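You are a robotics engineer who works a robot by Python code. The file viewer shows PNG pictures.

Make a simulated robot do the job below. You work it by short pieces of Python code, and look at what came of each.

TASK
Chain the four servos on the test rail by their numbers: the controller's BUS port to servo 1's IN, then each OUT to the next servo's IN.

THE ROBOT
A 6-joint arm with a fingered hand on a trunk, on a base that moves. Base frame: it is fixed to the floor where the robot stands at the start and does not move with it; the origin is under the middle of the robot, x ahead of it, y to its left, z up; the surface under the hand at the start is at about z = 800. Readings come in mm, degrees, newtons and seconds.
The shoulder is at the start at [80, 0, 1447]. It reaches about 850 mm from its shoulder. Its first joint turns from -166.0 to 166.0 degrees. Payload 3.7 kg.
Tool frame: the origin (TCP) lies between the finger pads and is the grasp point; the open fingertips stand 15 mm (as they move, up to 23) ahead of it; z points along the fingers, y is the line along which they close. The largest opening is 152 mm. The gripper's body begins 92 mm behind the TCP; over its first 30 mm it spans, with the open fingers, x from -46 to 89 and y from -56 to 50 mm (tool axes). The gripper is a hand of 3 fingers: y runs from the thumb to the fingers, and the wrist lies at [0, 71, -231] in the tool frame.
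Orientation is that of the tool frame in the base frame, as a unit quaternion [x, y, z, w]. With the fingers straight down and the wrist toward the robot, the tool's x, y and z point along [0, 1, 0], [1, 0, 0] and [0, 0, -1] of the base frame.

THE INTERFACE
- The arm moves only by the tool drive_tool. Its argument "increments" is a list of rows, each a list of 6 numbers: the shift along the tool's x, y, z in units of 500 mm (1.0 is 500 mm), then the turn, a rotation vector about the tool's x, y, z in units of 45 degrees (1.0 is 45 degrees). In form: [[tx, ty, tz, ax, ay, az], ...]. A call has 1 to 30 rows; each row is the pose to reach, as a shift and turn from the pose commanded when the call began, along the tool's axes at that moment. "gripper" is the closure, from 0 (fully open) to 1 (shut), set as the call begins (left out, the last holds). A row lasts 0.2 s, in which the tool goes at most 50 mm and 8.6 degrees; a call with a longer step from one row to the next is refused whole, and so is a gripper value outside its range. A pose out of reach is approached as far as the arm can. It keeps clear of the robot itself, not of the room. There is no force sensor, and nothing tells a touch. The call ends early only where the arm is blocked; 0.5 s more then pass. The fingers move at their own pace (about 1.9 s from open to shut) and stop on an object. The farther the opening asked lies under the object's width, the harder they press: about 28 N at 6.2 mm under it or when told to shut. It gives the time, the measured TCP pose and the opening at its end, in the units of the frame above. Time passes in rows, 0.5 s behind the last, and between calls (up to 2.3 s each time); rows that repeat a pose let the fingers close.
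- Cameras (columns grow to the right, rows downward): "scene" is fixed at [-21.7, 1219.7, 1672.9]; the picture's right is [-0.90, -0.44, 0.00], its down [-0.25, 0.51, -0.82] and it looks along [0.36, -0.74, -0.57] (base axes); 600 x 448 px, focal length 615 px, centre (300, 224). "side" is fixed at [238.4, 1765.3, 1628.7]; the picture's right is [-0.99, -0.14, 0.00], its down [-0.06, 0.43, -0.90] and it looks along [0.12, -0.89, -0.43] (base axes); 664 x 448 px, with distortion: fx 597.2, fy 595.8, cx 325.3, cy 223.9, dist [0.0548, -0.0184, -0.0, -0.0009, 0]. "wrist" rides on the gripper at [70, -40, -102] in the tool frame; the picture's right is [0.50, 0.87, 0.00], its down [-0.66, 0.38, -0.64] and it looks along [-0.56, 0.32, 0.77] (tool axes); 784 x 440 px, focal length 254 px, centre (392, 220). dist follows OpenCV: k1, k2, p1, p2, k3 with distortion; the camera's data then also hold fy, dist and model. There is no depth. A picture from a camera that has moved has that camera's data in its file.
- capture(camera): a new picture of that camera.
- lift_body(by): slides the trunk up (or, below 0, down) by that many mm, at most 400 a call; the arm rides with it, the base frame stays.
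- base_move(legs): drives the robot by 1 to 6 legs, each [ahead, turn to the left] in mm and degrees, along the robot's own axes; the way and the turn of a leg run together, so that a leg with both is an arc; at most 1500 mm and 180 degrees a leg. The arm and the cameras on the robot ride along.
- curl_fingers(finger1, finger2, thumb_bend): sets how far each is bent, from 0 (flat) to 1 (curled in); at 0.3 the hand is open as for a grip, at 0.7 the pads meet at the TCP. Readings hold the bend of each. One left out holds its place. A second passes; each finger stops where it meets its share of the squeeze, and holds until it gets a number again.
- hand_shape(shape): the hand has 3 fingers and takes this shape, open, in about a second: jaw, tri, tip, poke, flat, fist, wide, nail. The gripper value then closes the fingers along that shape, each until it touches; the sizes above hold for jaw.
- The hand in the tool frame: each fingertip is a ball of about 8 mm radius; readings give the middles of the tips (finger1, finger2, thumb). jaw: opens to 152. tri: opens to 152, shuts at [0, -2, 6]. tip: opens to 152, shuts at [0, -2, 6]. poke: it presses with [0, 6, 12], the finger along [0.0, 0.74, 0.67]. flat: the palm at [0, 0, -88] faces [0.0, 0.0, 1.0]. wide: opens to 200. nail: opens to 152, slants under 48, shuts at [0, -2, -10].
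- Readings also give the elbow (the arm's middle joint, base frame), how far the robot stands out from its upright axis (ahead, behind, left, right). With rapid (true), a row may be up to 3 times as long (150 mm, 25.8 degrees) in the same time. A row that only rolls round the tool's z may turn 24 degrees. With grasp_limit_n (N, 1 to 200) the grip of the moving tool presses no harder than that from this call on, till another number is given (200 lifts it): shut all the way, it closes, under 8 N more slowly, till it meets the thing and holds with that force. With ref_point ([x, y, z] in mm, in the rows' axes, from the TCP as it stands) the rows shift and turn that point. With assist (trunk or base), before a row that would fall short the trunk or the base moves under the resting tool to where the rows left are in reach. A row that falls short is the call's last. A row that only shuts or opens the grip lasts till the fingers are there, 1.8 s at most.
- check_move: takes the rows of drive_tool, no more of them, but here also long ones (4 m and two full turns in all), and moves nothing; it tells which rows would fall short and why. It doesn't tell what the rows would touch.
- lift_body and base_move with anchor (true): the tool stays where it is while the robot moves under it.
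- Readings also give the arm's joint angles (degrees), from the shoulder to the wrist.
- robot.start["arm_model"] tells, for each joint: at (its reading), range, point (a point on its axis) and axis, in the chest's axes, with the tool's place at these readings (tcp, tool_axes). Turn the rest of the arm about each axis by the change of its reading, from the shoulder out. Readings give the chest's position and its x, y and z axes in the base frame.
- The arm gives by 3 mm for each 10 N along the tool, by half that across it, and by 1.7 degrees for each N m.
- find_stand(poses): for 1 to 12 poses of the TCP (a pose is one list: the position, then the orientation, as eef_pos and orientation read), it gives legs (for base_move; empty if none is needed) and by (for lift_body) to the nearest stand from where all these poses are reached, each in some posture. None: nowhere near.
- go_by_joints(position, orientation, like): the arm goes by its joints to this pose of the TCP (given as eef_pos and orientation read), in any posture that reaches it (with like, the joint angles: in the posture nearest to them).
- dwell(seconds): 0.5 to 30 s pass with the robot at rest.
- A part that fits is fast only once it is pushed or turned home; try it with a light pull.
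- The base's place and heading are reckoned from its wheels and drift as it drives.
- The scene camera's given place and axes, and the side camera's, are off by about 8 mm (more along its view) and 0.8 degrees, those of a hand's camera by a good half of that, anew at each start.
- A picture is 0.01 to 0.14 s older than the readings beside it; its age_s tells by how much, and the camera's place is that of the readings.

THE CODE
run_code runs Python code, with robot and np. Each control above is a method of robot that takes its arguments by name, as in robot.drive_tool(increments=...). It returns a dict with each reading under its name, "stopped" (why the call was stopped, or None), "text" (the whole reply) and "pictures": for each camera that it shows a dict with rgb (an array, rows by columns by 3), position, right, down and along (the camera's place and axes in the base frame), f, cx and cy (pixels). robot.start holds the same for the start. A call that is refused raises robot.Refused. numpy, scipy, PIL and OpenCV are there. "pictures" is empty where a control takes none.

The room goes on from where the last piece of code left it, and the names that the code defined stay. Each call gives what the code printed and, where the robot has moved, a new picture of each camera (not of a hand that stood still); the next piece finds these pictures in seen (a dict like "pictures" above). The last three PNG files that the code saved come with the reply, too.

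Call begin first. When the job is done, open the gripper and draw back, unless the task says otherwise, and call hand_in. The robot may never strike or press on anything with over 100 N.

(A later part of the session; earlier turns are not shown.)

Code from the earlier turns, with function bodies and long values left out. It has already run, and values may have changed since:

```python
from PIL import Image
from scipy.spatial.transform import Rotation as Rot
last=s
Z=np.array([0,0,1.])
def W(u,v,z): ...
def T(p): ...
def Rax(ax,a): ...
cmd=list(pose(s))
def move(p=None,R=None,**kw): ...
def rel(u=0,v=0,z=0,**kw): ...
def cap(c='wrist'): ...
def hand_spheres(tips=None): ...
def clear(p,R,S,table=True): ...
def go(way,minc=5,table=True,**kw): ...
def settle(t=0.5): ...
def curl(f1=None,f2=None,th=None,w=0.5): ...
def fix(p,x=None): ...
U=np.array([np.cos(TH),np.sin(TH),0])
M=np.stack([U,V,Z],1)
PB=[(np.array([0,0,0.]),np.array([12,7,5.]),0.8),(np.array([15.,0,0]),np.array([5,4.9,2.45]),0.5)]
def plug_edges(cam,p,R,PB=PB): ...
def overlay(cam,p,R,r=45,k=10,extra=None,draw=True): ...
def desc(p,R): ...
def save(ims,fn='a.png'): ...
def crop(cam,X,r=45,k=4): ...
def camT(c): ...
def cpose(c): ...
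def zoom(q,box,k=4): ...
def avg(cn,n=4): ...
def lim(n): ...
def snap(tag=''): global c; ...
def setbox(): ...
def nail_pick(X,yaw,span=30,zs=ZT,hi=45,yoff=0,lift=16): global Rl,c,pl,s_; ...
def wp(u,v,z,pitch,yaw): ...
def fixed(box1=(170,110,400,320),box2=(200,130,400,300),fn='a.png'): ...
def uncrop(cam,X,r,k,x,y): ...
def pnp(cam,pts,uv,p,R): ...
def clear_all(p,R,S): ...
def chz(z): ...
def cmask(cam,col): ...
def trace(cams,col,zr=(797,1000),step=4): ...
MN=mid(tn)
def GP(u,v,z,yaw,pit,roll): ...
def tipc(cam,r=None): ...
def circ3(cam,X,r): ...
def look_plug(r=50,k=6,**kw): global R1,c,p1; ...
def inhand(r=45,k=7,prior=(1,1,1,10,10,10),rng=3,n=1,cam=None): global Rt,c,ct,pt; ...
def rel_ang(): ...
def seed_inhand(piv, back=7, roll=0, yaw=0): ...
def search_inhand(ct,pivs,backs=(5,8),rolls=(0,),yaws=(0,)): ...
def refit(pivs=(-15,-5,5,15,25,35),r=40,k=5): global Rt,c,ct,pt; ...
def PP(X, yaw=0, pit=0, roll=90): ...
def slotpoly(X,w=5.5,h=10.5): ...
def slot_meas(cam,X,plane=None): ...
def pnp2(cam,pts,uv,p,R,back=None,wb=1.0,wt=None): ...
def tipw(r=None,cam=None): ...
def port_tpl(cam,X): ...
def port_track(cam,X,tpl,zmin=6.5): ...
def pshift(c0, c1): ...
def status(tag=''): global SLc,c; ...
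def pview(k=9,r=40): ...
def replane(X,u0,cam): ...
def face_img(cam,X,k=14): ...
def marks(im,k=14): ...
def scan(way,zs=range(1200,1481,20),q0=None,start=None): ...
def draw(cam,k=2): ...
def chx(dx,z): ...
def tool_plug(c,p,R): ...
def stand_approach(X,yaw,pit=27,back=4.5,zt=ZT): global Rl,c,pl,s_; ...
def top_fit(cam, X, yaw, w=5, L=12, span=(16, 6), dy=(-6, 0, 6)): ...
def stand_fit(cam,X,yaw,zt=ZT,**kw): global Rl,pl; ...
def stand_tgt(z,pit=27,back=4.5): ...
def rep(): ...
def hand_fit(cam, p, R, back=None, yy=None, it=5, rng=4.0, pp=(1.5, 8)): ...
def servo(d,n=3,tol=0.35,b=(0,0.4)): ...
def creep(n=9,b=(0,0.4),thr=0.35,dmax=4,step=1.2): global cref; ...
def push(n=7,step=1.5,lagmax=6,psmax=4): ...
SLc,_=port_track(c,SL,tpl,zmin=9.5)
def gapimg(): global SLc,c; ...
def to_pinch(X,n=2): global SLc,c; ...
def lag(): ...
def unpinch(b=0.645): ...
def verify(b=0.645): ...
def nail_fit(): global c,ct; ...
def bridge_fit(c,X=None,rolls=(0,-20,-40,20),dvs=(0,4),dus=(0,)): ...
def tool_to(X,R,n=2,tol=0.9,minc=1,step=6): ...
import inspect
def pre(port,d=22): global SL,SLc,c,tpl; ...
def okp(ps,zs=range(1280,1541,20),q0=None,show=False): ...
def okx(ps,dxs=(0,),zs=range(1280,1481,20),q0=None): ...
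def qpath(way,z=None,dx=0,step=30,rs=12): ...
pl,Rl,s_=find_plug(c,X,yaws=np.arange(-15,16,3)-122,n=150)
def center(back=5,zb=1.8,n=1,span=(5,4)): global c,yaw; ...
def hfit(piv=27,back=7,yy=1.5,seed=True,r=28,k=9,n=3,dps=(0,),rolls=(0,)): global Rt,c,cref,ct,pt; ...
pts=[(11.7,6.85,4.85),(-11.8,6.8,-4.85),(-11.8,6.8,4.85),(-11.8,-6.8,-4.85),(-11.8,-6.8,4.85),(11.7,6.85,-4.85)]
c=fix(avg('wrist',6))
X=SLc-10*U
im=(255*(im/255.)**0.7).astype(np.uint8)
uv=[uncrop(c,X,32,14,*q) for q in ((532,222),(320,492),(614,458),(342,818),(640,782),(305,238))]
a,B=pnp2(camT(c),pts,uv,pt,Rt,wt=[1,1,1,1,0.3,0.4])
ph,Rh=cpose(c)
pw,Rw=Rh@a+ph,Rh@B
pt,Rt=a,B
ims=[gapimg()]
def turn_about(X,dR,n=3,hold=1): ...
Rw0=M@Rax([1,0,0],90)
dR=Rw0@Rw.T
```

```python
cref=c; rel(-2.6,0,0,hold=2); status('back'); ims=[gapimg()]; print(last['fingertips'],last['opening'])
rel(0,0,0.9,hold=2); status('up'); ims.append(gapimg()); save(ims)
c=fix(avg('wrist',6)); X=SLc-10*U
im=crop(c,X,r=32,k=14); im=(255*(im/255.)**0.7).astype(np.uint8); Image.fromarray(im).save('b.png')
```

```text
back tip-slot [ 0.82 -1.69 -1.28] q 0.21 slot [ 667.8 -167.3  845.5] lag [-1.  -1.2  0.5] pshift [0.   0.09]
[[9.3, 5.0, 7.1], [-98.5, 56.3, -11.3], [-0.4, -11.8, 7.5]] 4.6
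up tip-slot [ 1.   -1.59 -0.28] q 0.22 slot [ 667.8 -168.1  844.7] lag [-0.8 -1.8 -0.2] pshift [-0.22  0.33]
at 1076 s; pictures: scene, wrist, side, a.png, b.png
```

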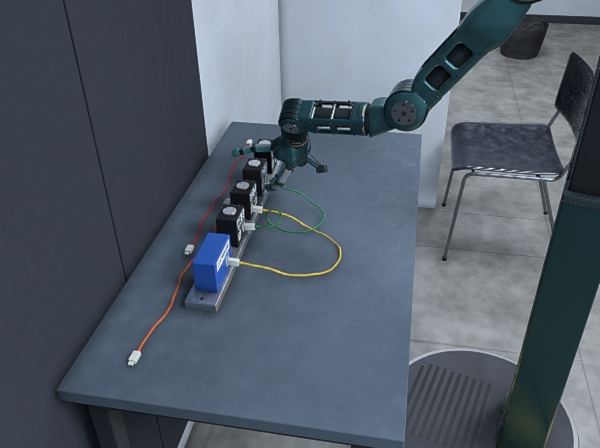

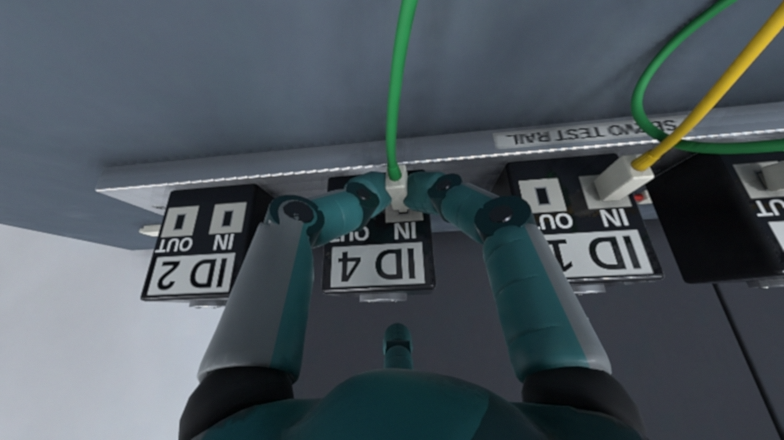

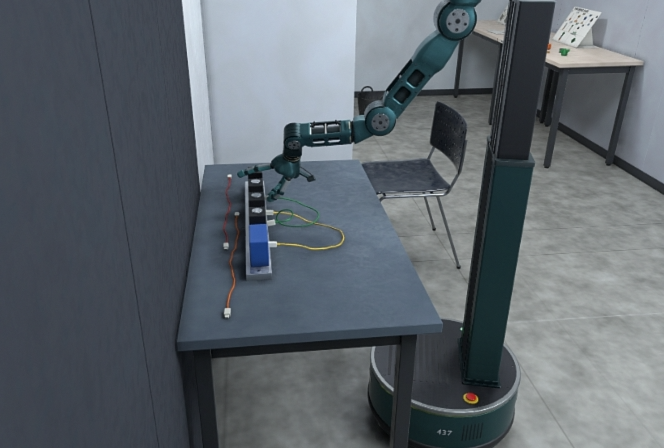

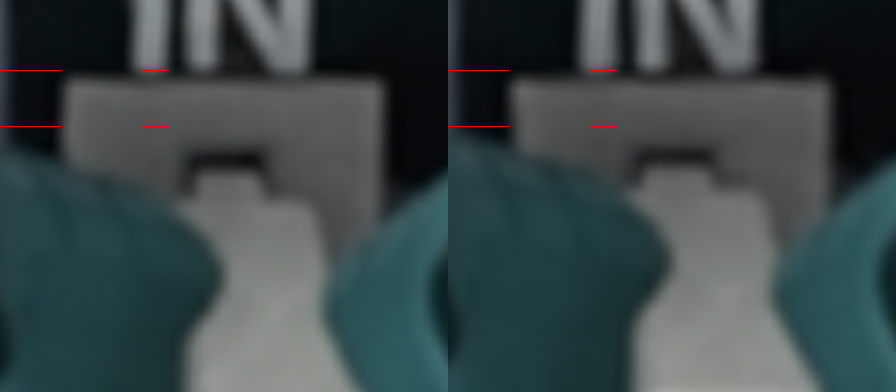

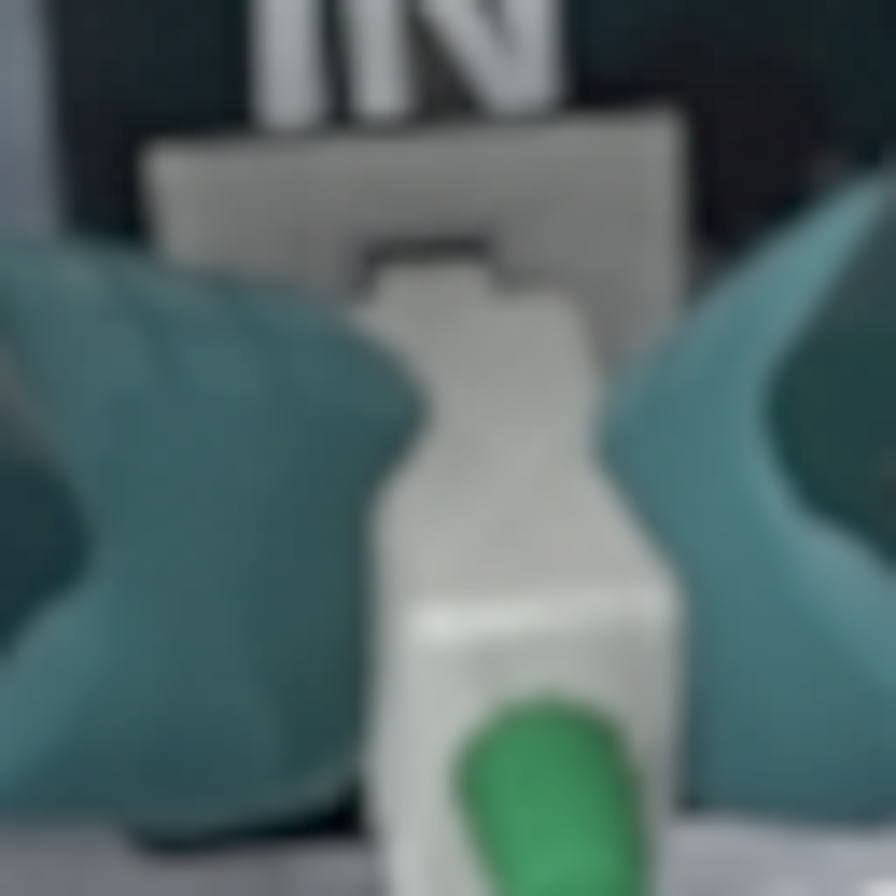

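```python
X=SLc-16*U-2*Z
im=crop(c,X,r=36,k=13); im=(255*(im/255.)**0.7).astype(np.uint8); Image.fromarray(im).save('a.png')
a_=zoom(avg('scene',6),(250,160,310,205),12); b_=zoom(avg('side',6),(245,165,305,210),12); save([a_,b_],'b.png')
```

```text
at 1076 s; pictures: a.png, b.png
```

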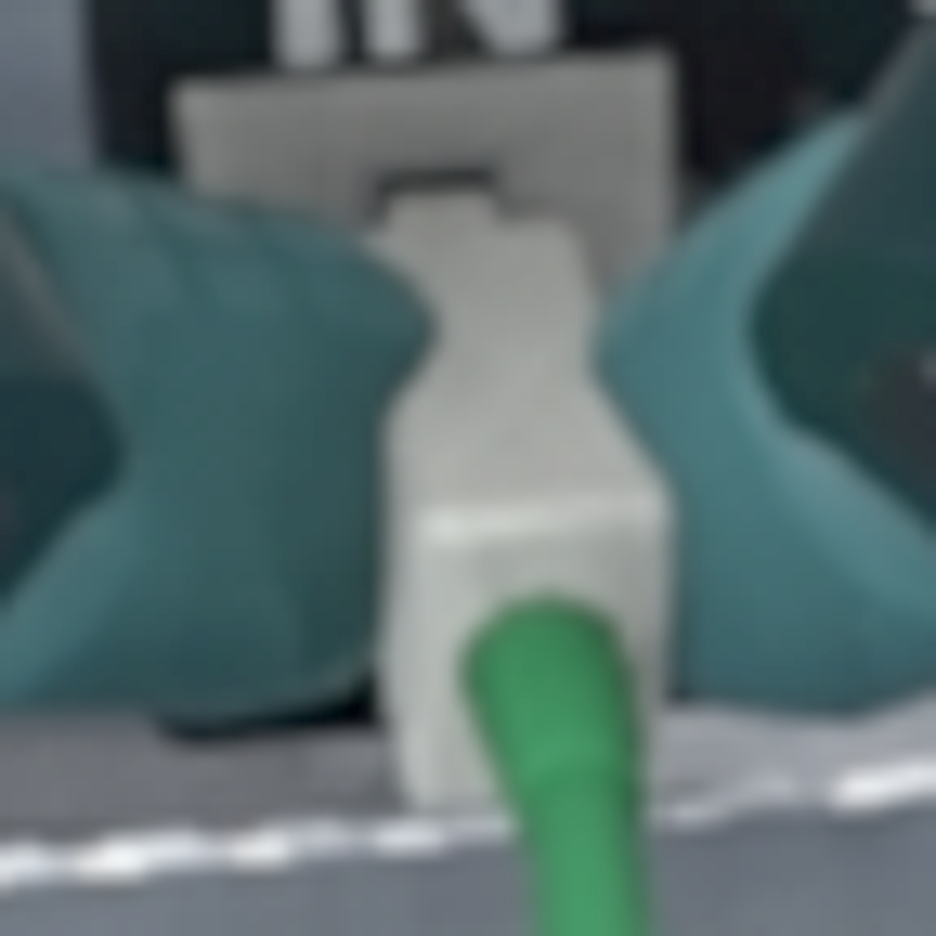

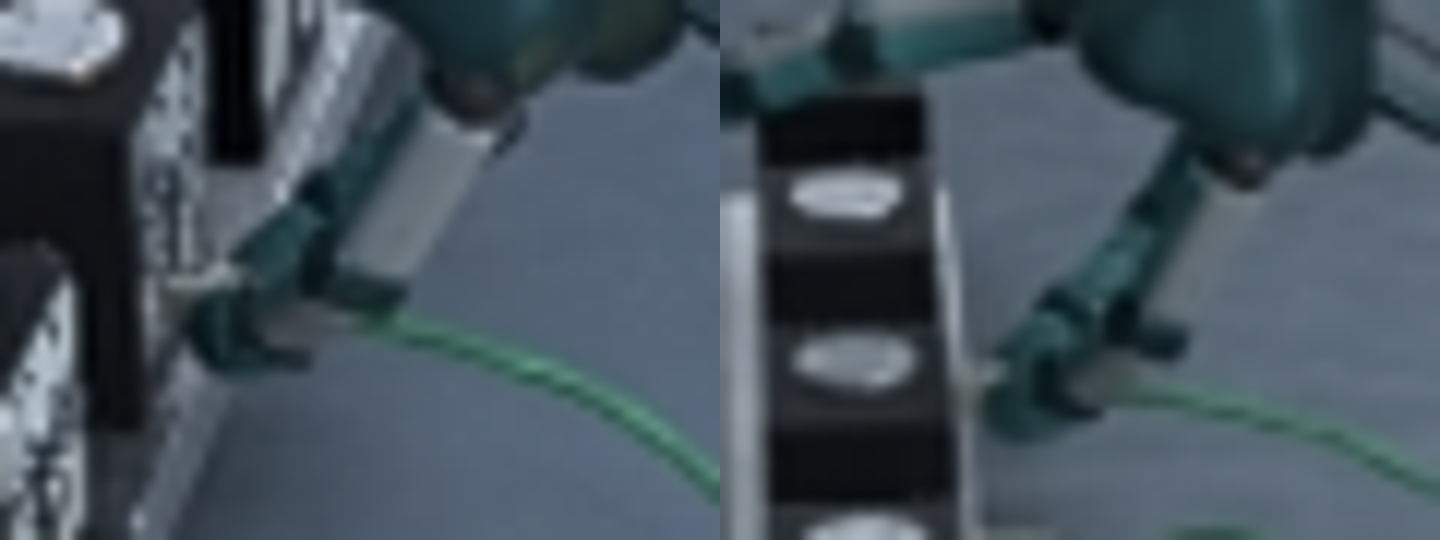

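```python
uv=[uncrop(c,X,36,13,*q) for q in ((572,220),(408,520),(672,500),(412,808),(660,790),(388,198),(492,192))]
pts2=[(11.7,6.85,4.85),(-11.8,6.8,-4.85),(-11.8,6.8,4.85),(-11.8,-6.8,-4.85),(-11.8,-6.8,4.85),(19.8,4.8,-2.35),(19.8,4.8,2.35)]
a,B=pnp2(camT(c),pts2,uv,pt,Rt,wt=[1,0.7,1,1,0.4,1,1]); ph,Rh=cpose(c); pw,Rw=Rh@a+ph,Rh@B
print(desc(pw,Rw),'tip-slot',T(pw+Rw[:,0]*20-SLc),'tips',((np.array(last['fingertips'])[[0,2]]-a)@B).round(1))
print('tips-slot',[T(ph+Rh@np.array(last['fingertips'][i])-SLc).round(1) for i in (0,2)])
Image.fromarray(overlay(c,pw,Rw,r=32,k=12,extra=[slotpoly(SLc)])).save('a.png')
```

```text
res [ 0.1 -0.4 -0.4  0.3  0.3  0.1 -0.1 -0.3  0.1 -0.1 -0.2  0.2  0.1  0.2]
(array([ 649.09, -169.2 ,  842.08]), array([ 2.74,  5.06, 92.45])) tip-slot [ 1.18 -0.15 -0.75] tips [[ 1.7  4.1 -7.4]
 [-1.3  4.3 11.8]]
tips-slot [array([-17.8,   6.2,   2. ]), array([-19.7, -13.1,   1.1])]
at 1076 s; pictures: a.png
```

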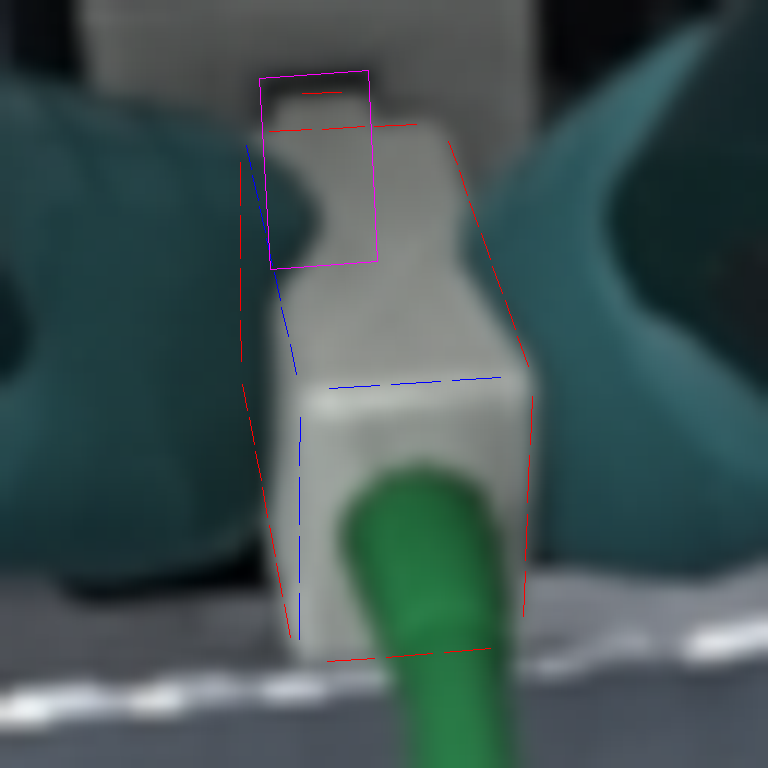

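```python
pt,Rt=a,B; cref=c; ims=[]
rel(-0.5,0.3,1.0,hold=2); status('up'); ims.append(gapimg())
rel(1.2,0,0.2,hold=2); status('fw'); ims.append(gapimg())
rel(1.0,0,0,hold=2); status('fw'); ims.append(gapimg()); save(ims); print(last['fingertips'],last['opening'])
```

```text
up tip-slot [ 0.39 -0.46  0.58] q 0.19 slot [ 667.8 -165.8  845.4] lag [-1.1 -0.2  1. ] pshift [ 0.78 -0.64]
fw tip-slot [2.3  0.84 0.43] q 0.23 slot [ 667.8 -168.5  844.9] lag [-0.3 -1.5  0.1] pshift [ 0.64 -1.29]
fw tip-slot [3.18 1.27 0.49] q 0.25 slot [ 667.8 -168.7  845. ] lag [-0.5 -1.3  0.3] pshift [ 0.97 -2.07]
[[9.3, 5.0, 7.1], [-98.5, 56.3, -11.3], [0.4, -13.3, 8.1]] 5.3
at 1079 s; pictures: scene, wrist, side, a.png
```

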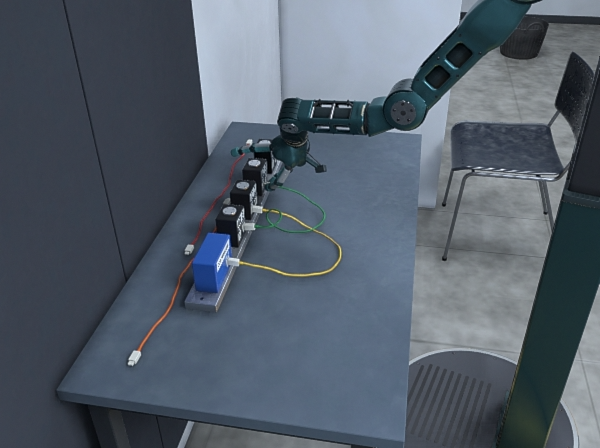

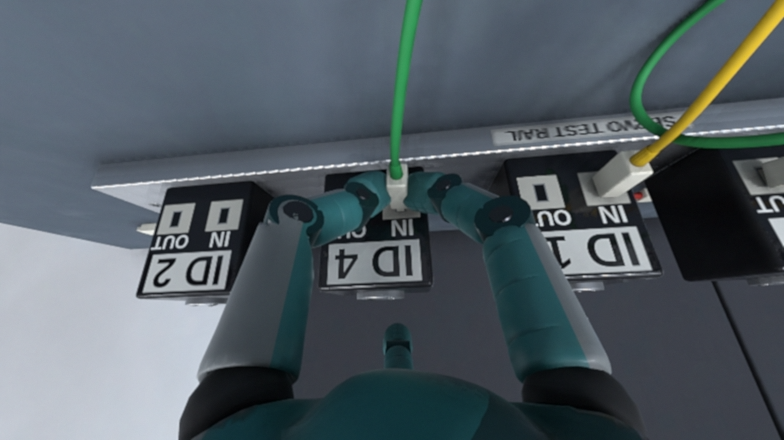

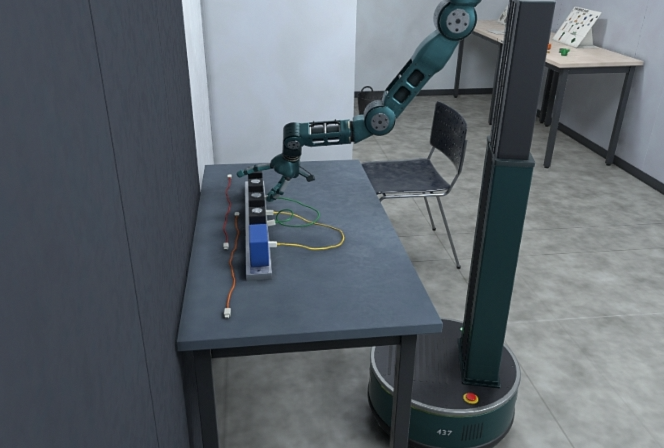

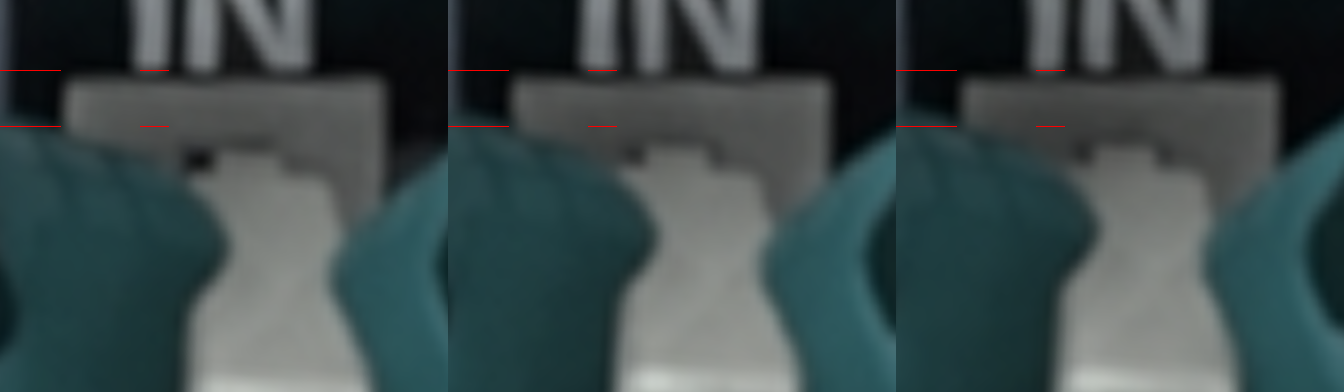

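```python
c=fix(avg('wrist',8)); X=SLc-16*U-2*Z
im=crop(c,X,r=36,k=13); im=(255*(im/255.)**0.7).astype(np.uint8); Image.fromarray(im).save('a.png')
g=face_img(c,SLc,k=28).astype(float); g=np.clip((g-20)*1.8,0,255).astype(np.uint8); Image.fromarray(g).save('b.png')
```

```text
at 1079 s; pictures: a.png, b.png
```

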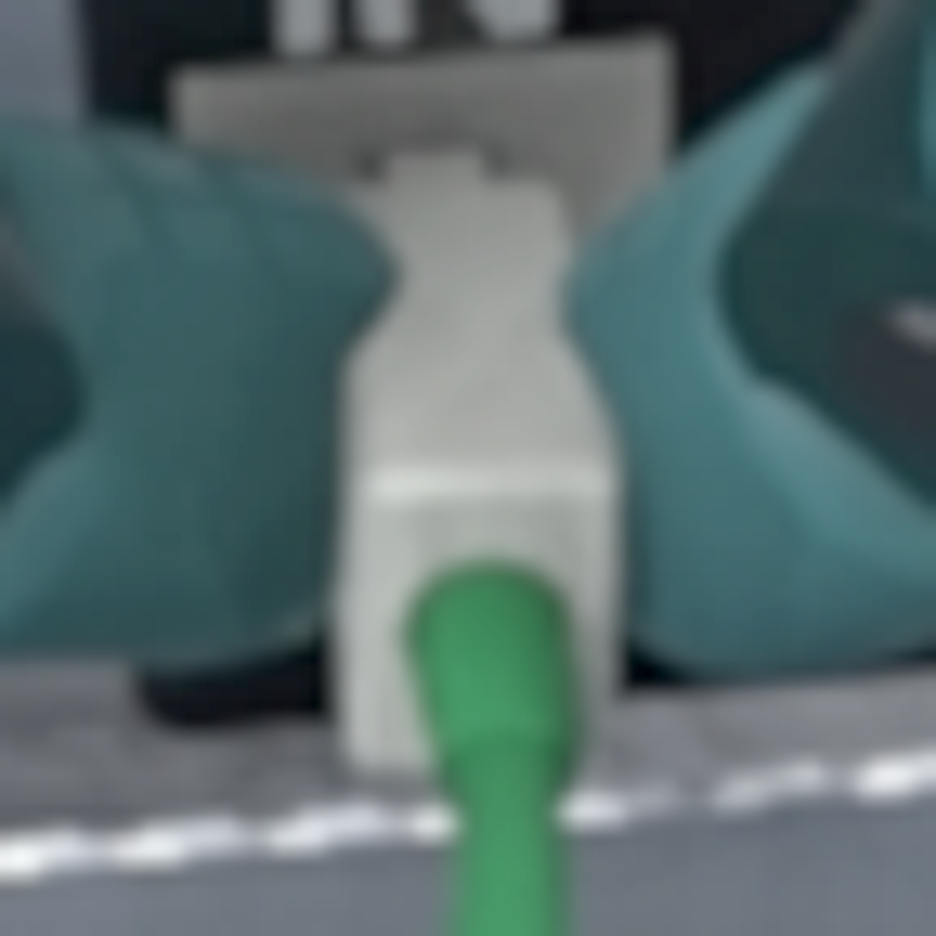

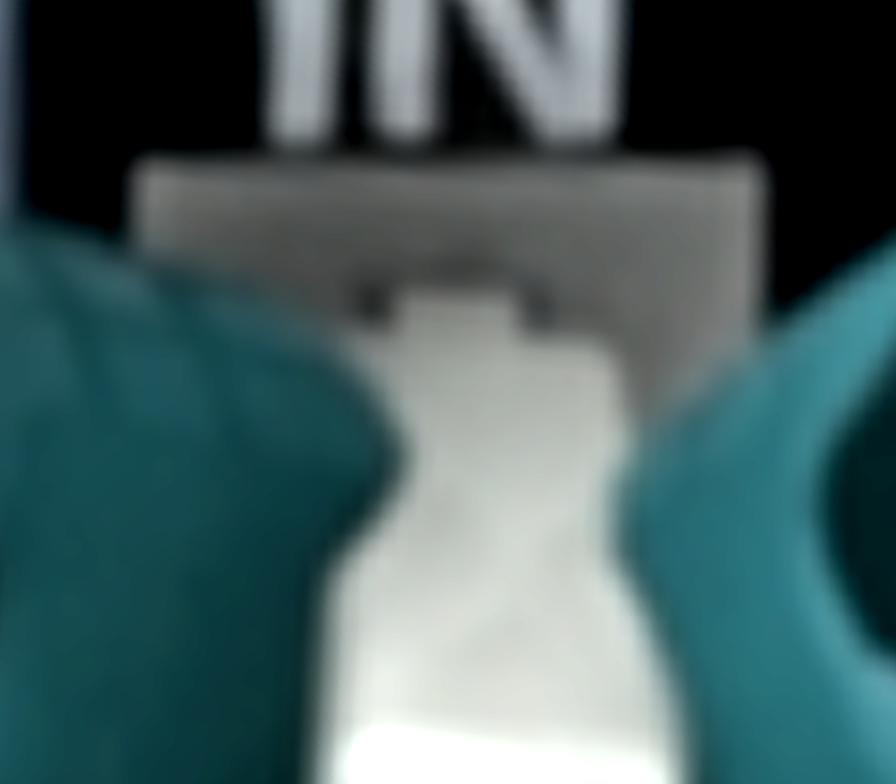

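```python
S=hand_spheres(); print(type(S),np.shape(S)); 
for pit in (0,8,12,16,20,26,32):
    p,R=GP(560,-170,820,0,pit,0); print(pit,clear(p,R,S,True))
ims=[]
rel(-12,0,0,step=3,hold=1); ims.append(crop(camT(cap()),MN,r=40,k=4))
rel(-45,0,-6,step=6,hold=1); ims.append(crop(camT(cap()),MN,r=40,k=4))
rel(-30,-8,-14,step=6,hold=2); ims.append(crop(camT(cap()),MN,r=40,k=4)); save(ims); print(T(cmd[0]+cmd[1]@MN),last['opening'])
```

```text
<class 'numpy.ndarray'> (35, 4)
0 (-9.004999999999999, 's4')
8 (-8.51, 's4')
12 (-8.51, 's4')
16 (-8.0, 's4')
20 (-8.0, 's4')
26 (-2.634858161507168, 's4')
32 (5.764837750904283, 's4')
[ 562.25 -176.49  827.68] 5.3
at 1084 s; pictures: scene, wrist, side, a.png
```

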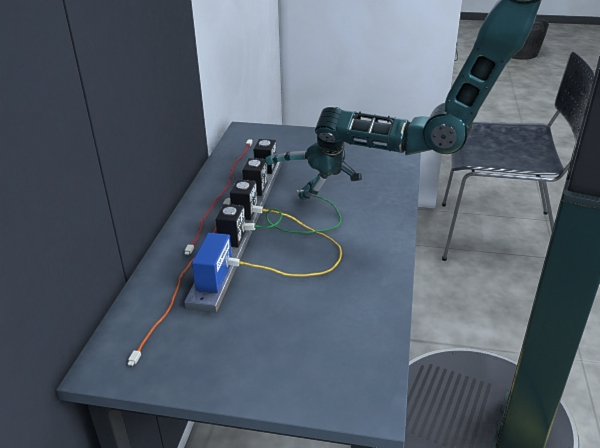

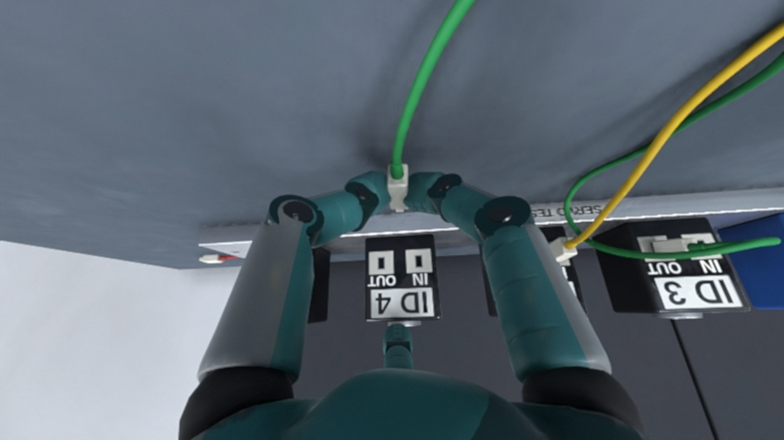

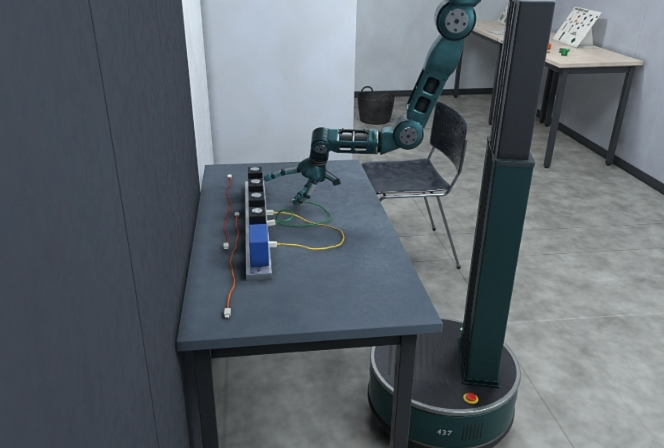

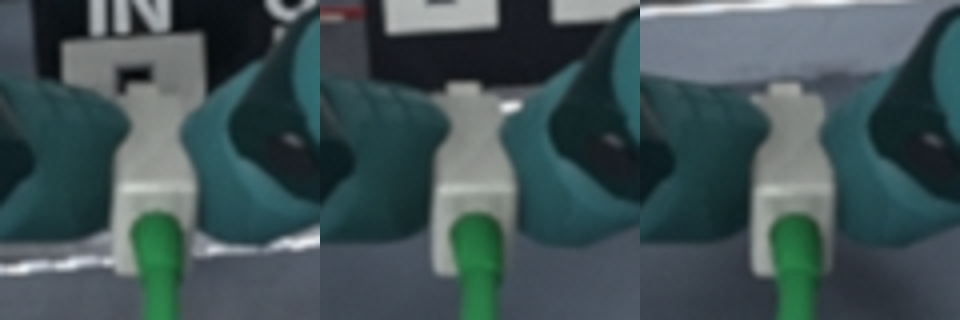

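```python
print(desc(*[x for x in (cmd[0],cmd[1])]) if False else '')
for pit in (0,8,12,16,20,26,32):
    p,R=GP(520,-180,808,0,pit,0); Sw=S[:,:3]@R.T+p; lo=Sw[:,2]-S[:,3]; i=np.argsort(lo)[:3]
    print(pit,clear(p,R,S,False),[(int(j),round(lo[j]-808,1)) for j in i])
go([(cmd[0]+W(-42,-4,0),cmd[1])],minc=4,step=6); settle(); print(T(cmd[0]+cmd[1]@MN)); 
im=hfit(piv=24,back=0,yy=5,dps=(-4,4),rolls=(0,4),r=32); save([im])
```

```text
0 (7.886626716120823, 'rail') [(29, np.float64(-10.1)), (9, np.float64(-9.1)), (28, np.float64(-6.6))]
8 (19.647205088735596, 'rail') [(29, np.float64(-10.0)), (9, np.float64(-8.8)), (28, np.float64(-6.8))]
12 (23.780102923526897, 's4') [(29, np.float64(-9.9)), (9, np.float64(-8.7)), (28, np.float64(-6.9))]
16 (26.99416625207232, 's4') [(29, np.float64(-9.9)), (9, np.float64(-8.5)), (28, np.float64(-7.0))]
20 (30.75144365644087, 's4') [(29, np.float64(-9.8)), (9, np.float64(-8.4)), (28, np.float64(-7.1))]
26 (37.36514183849283, 's4') [(29, np.float64(-9.7)), (9, np.float64(-8.1)), (28, np.float64(-7.3))]
32 (45.08682466620007, 's4') [(29, np.float64(-9.5)), (9, np.float64(-7.9)), (28, np.float64(-7.4))]
[ 520.25 -180.49  827.68]
   8.5 [ 7.6 -3.  11.4] [  9.7   2.8 100.8] {'n': {'s': 3, 'f': 4, 'n': 1, 'r': 5}, 'rms': 0.34}
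   8.8 [ 7.7 -2.  10.4] [ 0.6 -4.6 95.3] {'n': {'s': 4, 'f': 4, 'n': 3, 'r': 0}, 'rms': 0.2}
   10.6 [ 3.8 -2.7  6.1] [  3.5 -26.5  97.8] {'n': {'s': 10, 'f': 2, 'n': 1, 'r': 1}, 'rms': 0.03}
   11.3 [ 3.9 -2.5  6.2] [ -0.3 -26.9  96.2] {'n': {'s': 10, 'f': 2, 'n': 2, 'r': 2}, 'rms': 0.11}
hfit [ 3.9 -2.5  6.2] [ -0.3 -26.9  96.2] {'n': {'s': 10, 'f': 2, 'n': 2, 'r': 2}, 'rms': 0.11} tips [[0.1, -2.3, -9.0], [-0.0, -1.8, 11.3]]
at 1087 s; pictures: scene, wrist, side, a.png
```

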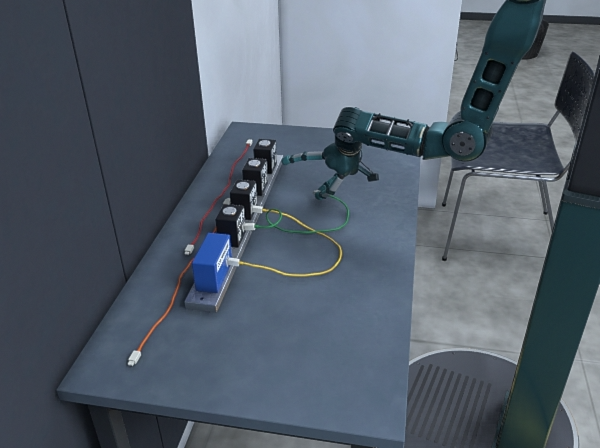

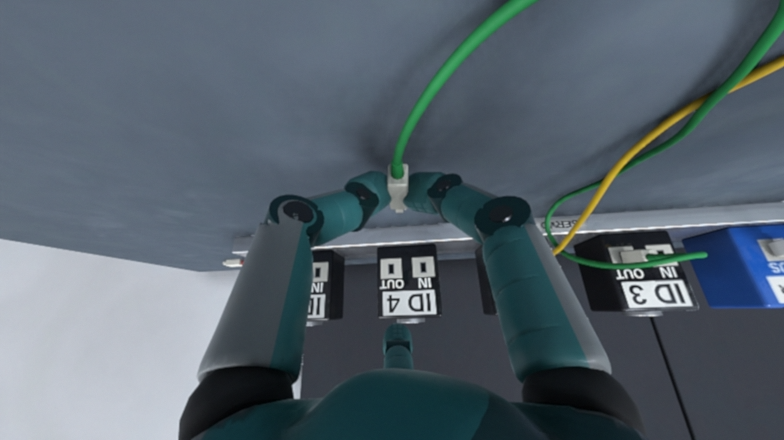

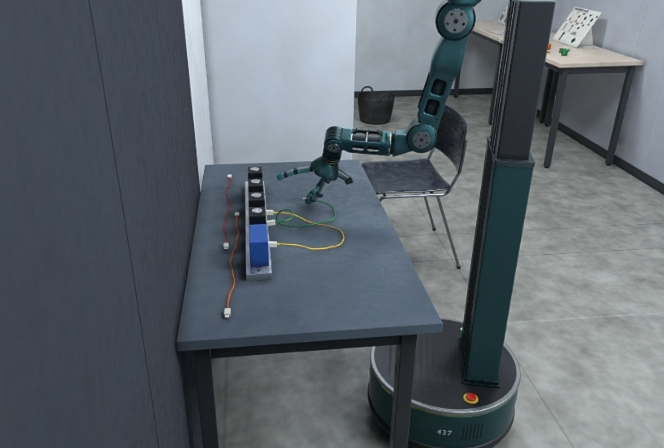

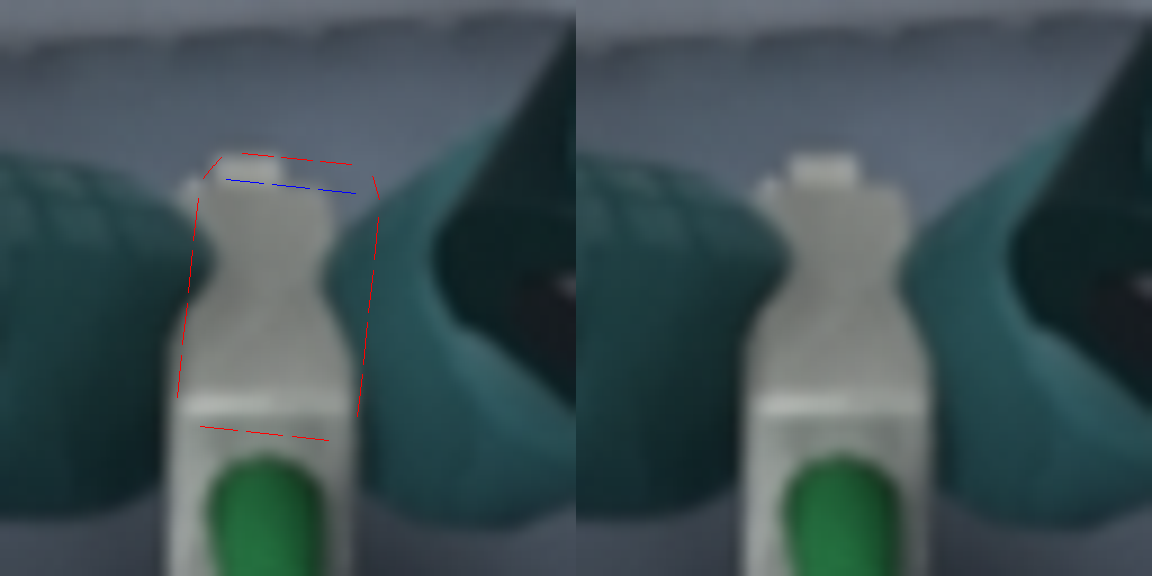

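```python
ims=[]; way=[GP(520,-180,822,-3,25,0)]; go(way,table=False,step=4,rstep=2.5); ims.append(crop(camT(cap()),MN,r=40,k=4))
for z in (817,814,812,810.5):
    go([GP(520,-180,z,-3,25,0)],table=False,step=3,hold=2); c=fix(cap()); ims.append(crop(camT(c),MN,r=40,k=4)); print(z,lag(),T(cpose(c)[0]-cmd[0]).round(1),last['opening'],last['fingertips'][0],last['fingertips'][2])
save(ims)
```

```text
817 [-0.3  0.7 -0.1] [-1.6 -1.   1. ] 5.3 [9.3, 5.0, 7.1] [0.4, -13.3, 8.1]
814 [-1.1 -2.7  0.8] [-0.4 -2.   0.4] 5.3 [9.3, 5.0, 7.1] [0.4, -13.3, 8.1]
812 [-0.7 -0.8  0.4] [-0.5 -3.   0.5] 5.3 [9.3, 5.0, 7.1] [0.4, -13.3, 8.1]
810.5 [-1.3 -1.9  0.8] [-1.5 -1.5  0.7] 5.3 [9.3, 5.0, 7.1] [0.4, -13.3, 8.1]
at 1092 s; pictures: scene, wrist, side, a.png
```

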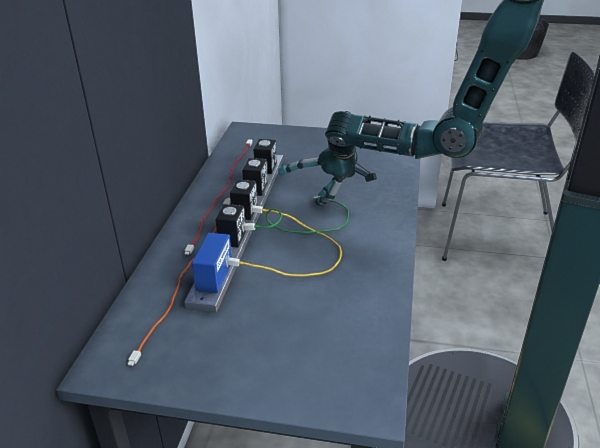

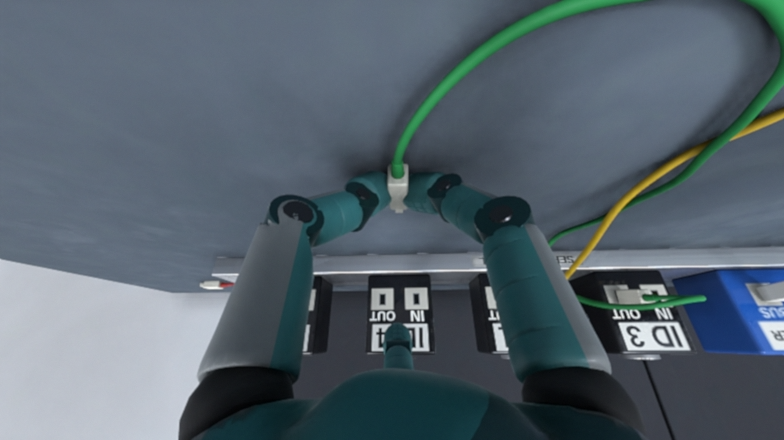

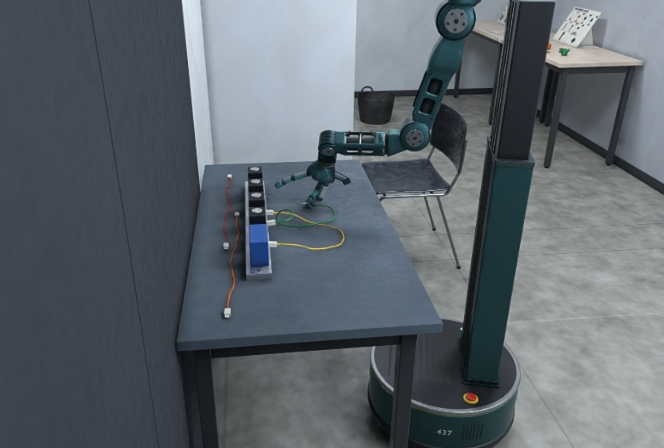

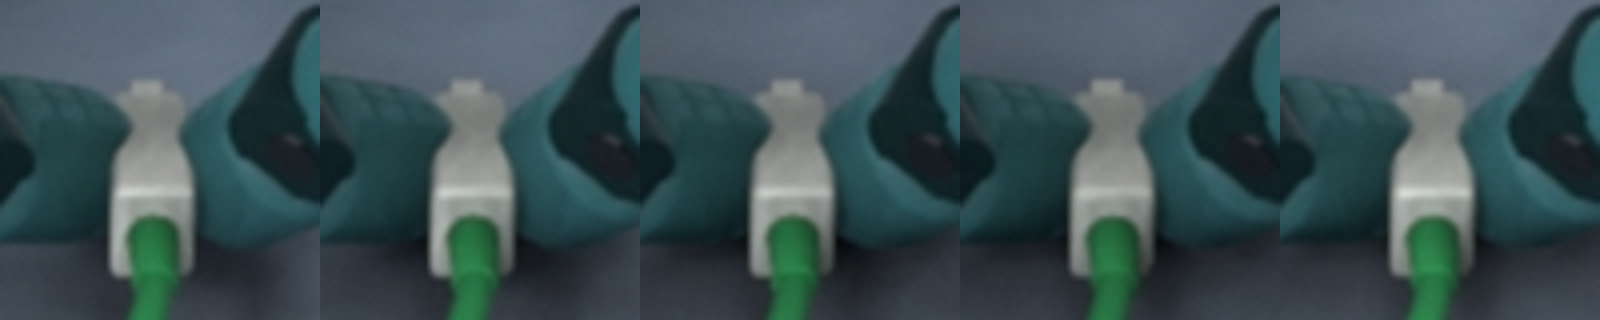

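```python
ims=[]; cref=c; pt=MN.copy()
for z in (809,807.5,806,804.5):
    go([GP(520,-180,z,-3,25,0)],table=False,step=3,hold=2); c=fix(cap()); ims.append(crop(camT(c),MN,r=40,k=5)); L=(lag()+T(cpose(c)[0]-cmd[0]))/2; print(z,L.round(1),last['opening'],last['fingertips'][0],last['fingertips'][2])
    if L[2]>2.2: break
save(ims)
```

```text
809 [-0.8 -2.1  1.4] 5.3 [9.0, 5.1, 6.1] [-0.1, -13.1, 5.5]
807.5 [-0.5 -1.7  2.5] 4.2 [10.7, 5.8, 7.5] [-0.1, -10.5, 7.5]
at 1095 s; pictures: scene, wrist, side, a.png
```

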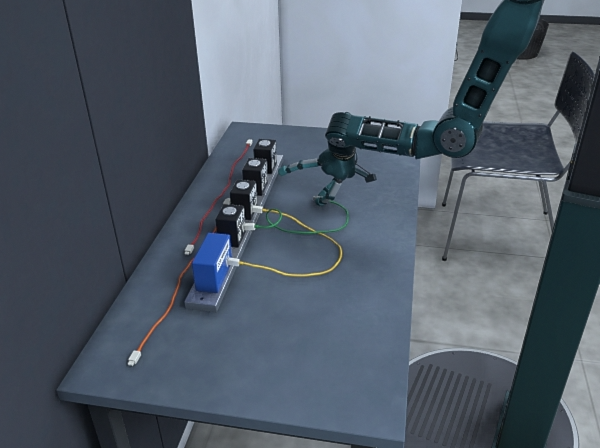

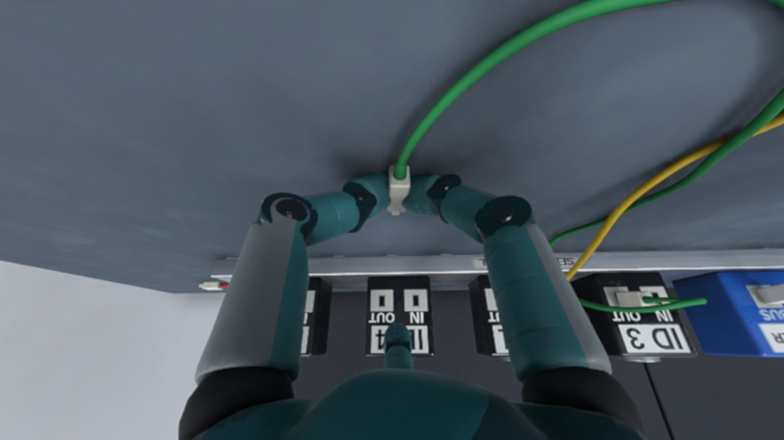

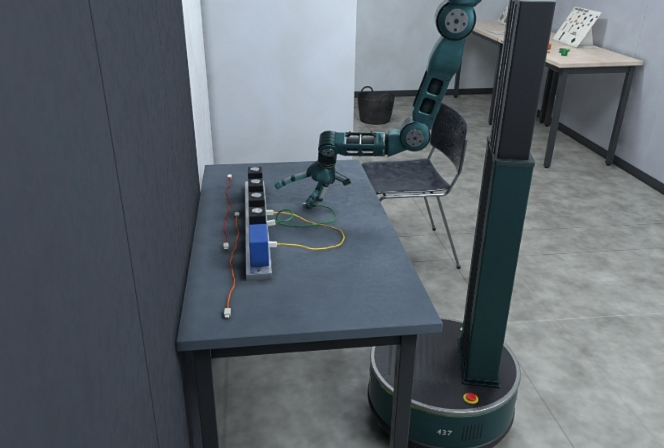

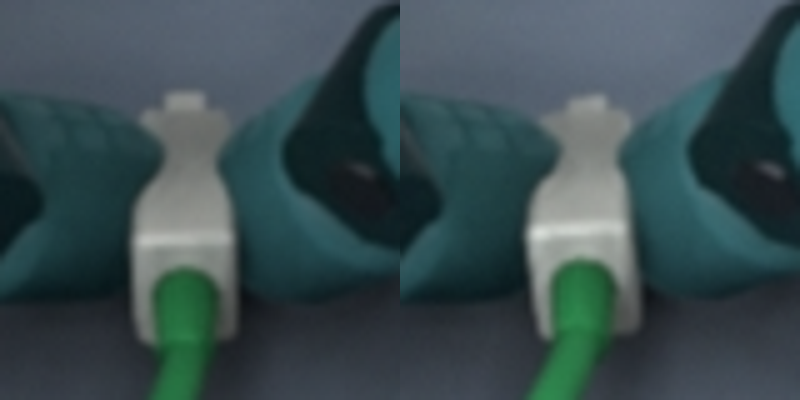

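```python
rel(z=2.2,hold=1); lim(4); curl(0.668,None,0.666,w=0); lim(200); curl(0.66,None,0.658); rel(z=1.5,hold=2)
c=fix(avg('wrist',3)); pl=W(521,-182,805.8); yaw=stand_fit(c,pl,-3,span=(8,4)); m=rep(); save([overlay(c,pl,Rl,r=40,k=8),overlay(c,pl,Rl,r=40,k=8,draw=False)]); print(lag())
```

```text
bend [0.66, 0.05, 0.66] tips [[12.8, 7.5, 7.7], [-98.5, 56.3, -11.3], [0.3, -15.3, 6.4]]
bend [0.66, 0.05, 0.62] tips [[13.8, 7.5, 6.5], [-98.5, 56.3, -11.3], [-0.4, -26.2, 7.1]]
stand_fit [ 515.7 -180.9  805.8] -8.6 25.8
tips in plug [[1.7, 6.4, -13.0], [1.5, 4.0, 23.5]] final mid [3.5 7.2 0.3]
[-1.2  0.   2.2]
at 1105 s; pictures: scene, wrist, side, a.png
```

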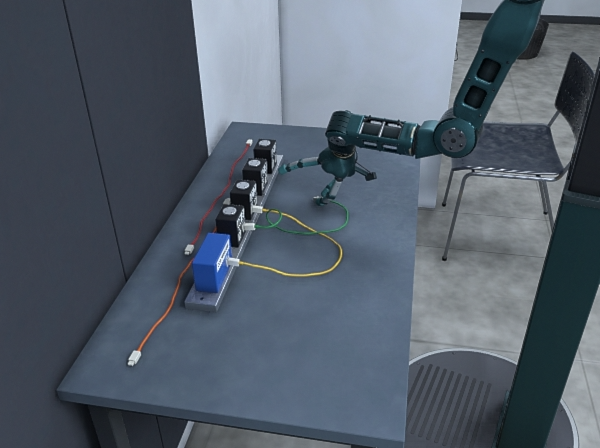

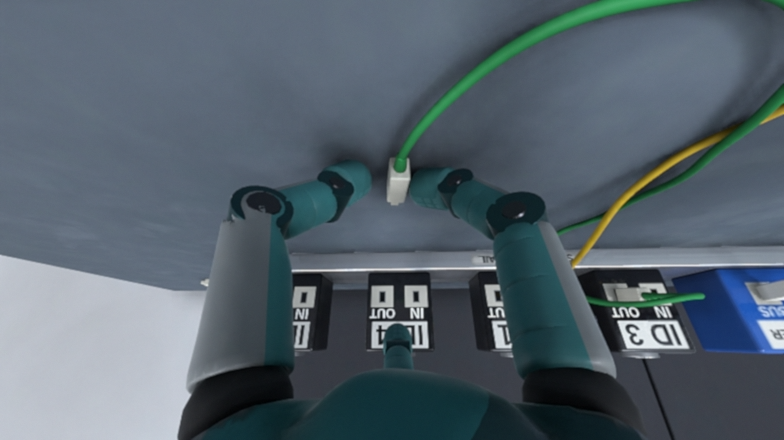

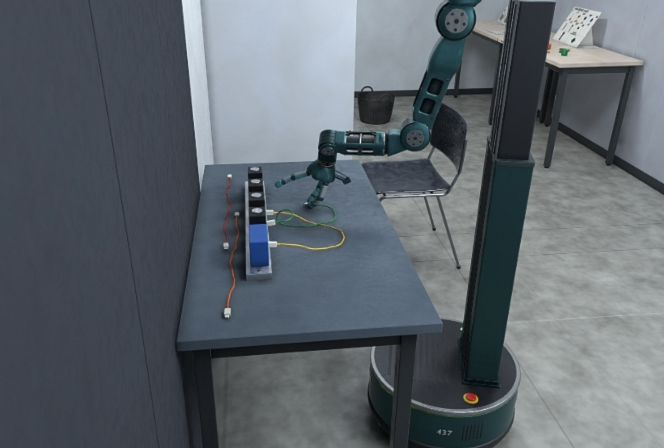

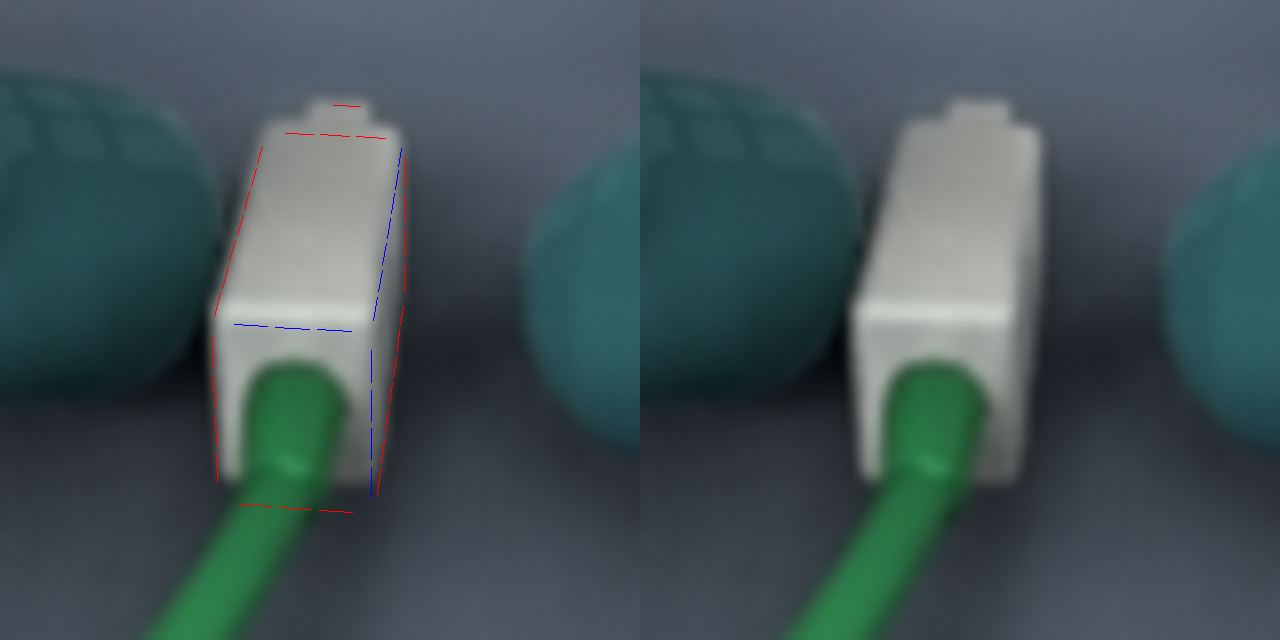

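```python
rel(z=3,hold=1); curl(0.65,None,0.65); c=fix(avg('wrist',3)); yaw=stand_fit(c,pl+2*U,-7,span=(6,4)); m=rep(); ims=[overlay(c,pl,Rl,r=45,k=5)]
P=T(pl-Rl[:,0]*4.5); go([GP(P[0],P[1],815,yaw,21,0)],table=False,step=3,rstep=2,hold=2); settle(); ims.append(center(back=4.5,zb=1.6))
c=fix(avg('wrist',3)); yaw=stand_fit(c,pl,yaw,span=(4,3)); m=rep(); ims.append(overlay(c,pl,Rl,r=45,k=5)); save(ims); print(lag(),T(cmd[0]+cmd[1]@MN))
```

```text
bend [0.65, 0.05, 0.65] tips [[15.9, 8.1, 5.9], [-98.5, 56.3, -11.3], [0.1, -17.6, 6.1]]
stand_fit [ 513.3 -180.8  805.8] -7.5 29.3
tips in plug [[1.9, 7.8, -15.6], [5.1, 8.0, 14.4]] final mid [ 5.1  8.7 -0.9]
stand_fit [ 514.9 -183.7  805.8] -15.3 25.9
tips in plug [[-10.6, 10.4, -15.2], [-5.8, 10.4, 14.6]] final mid [-6.6 11.1 -0.7]
stand_fit [ 515.3 -184.3  805.8] -15.6 24.4
tips in plug [[-8.3, 9.5, -13.6], [-3.4, 9.6, 16.1]] final mid [-4.2 10.2  0.9]
[-0.3  0.3 -0.1] [ 509.71 -182.55  815.  ]
at 1110 s; pictures: scene, wrist, side, a.png
```

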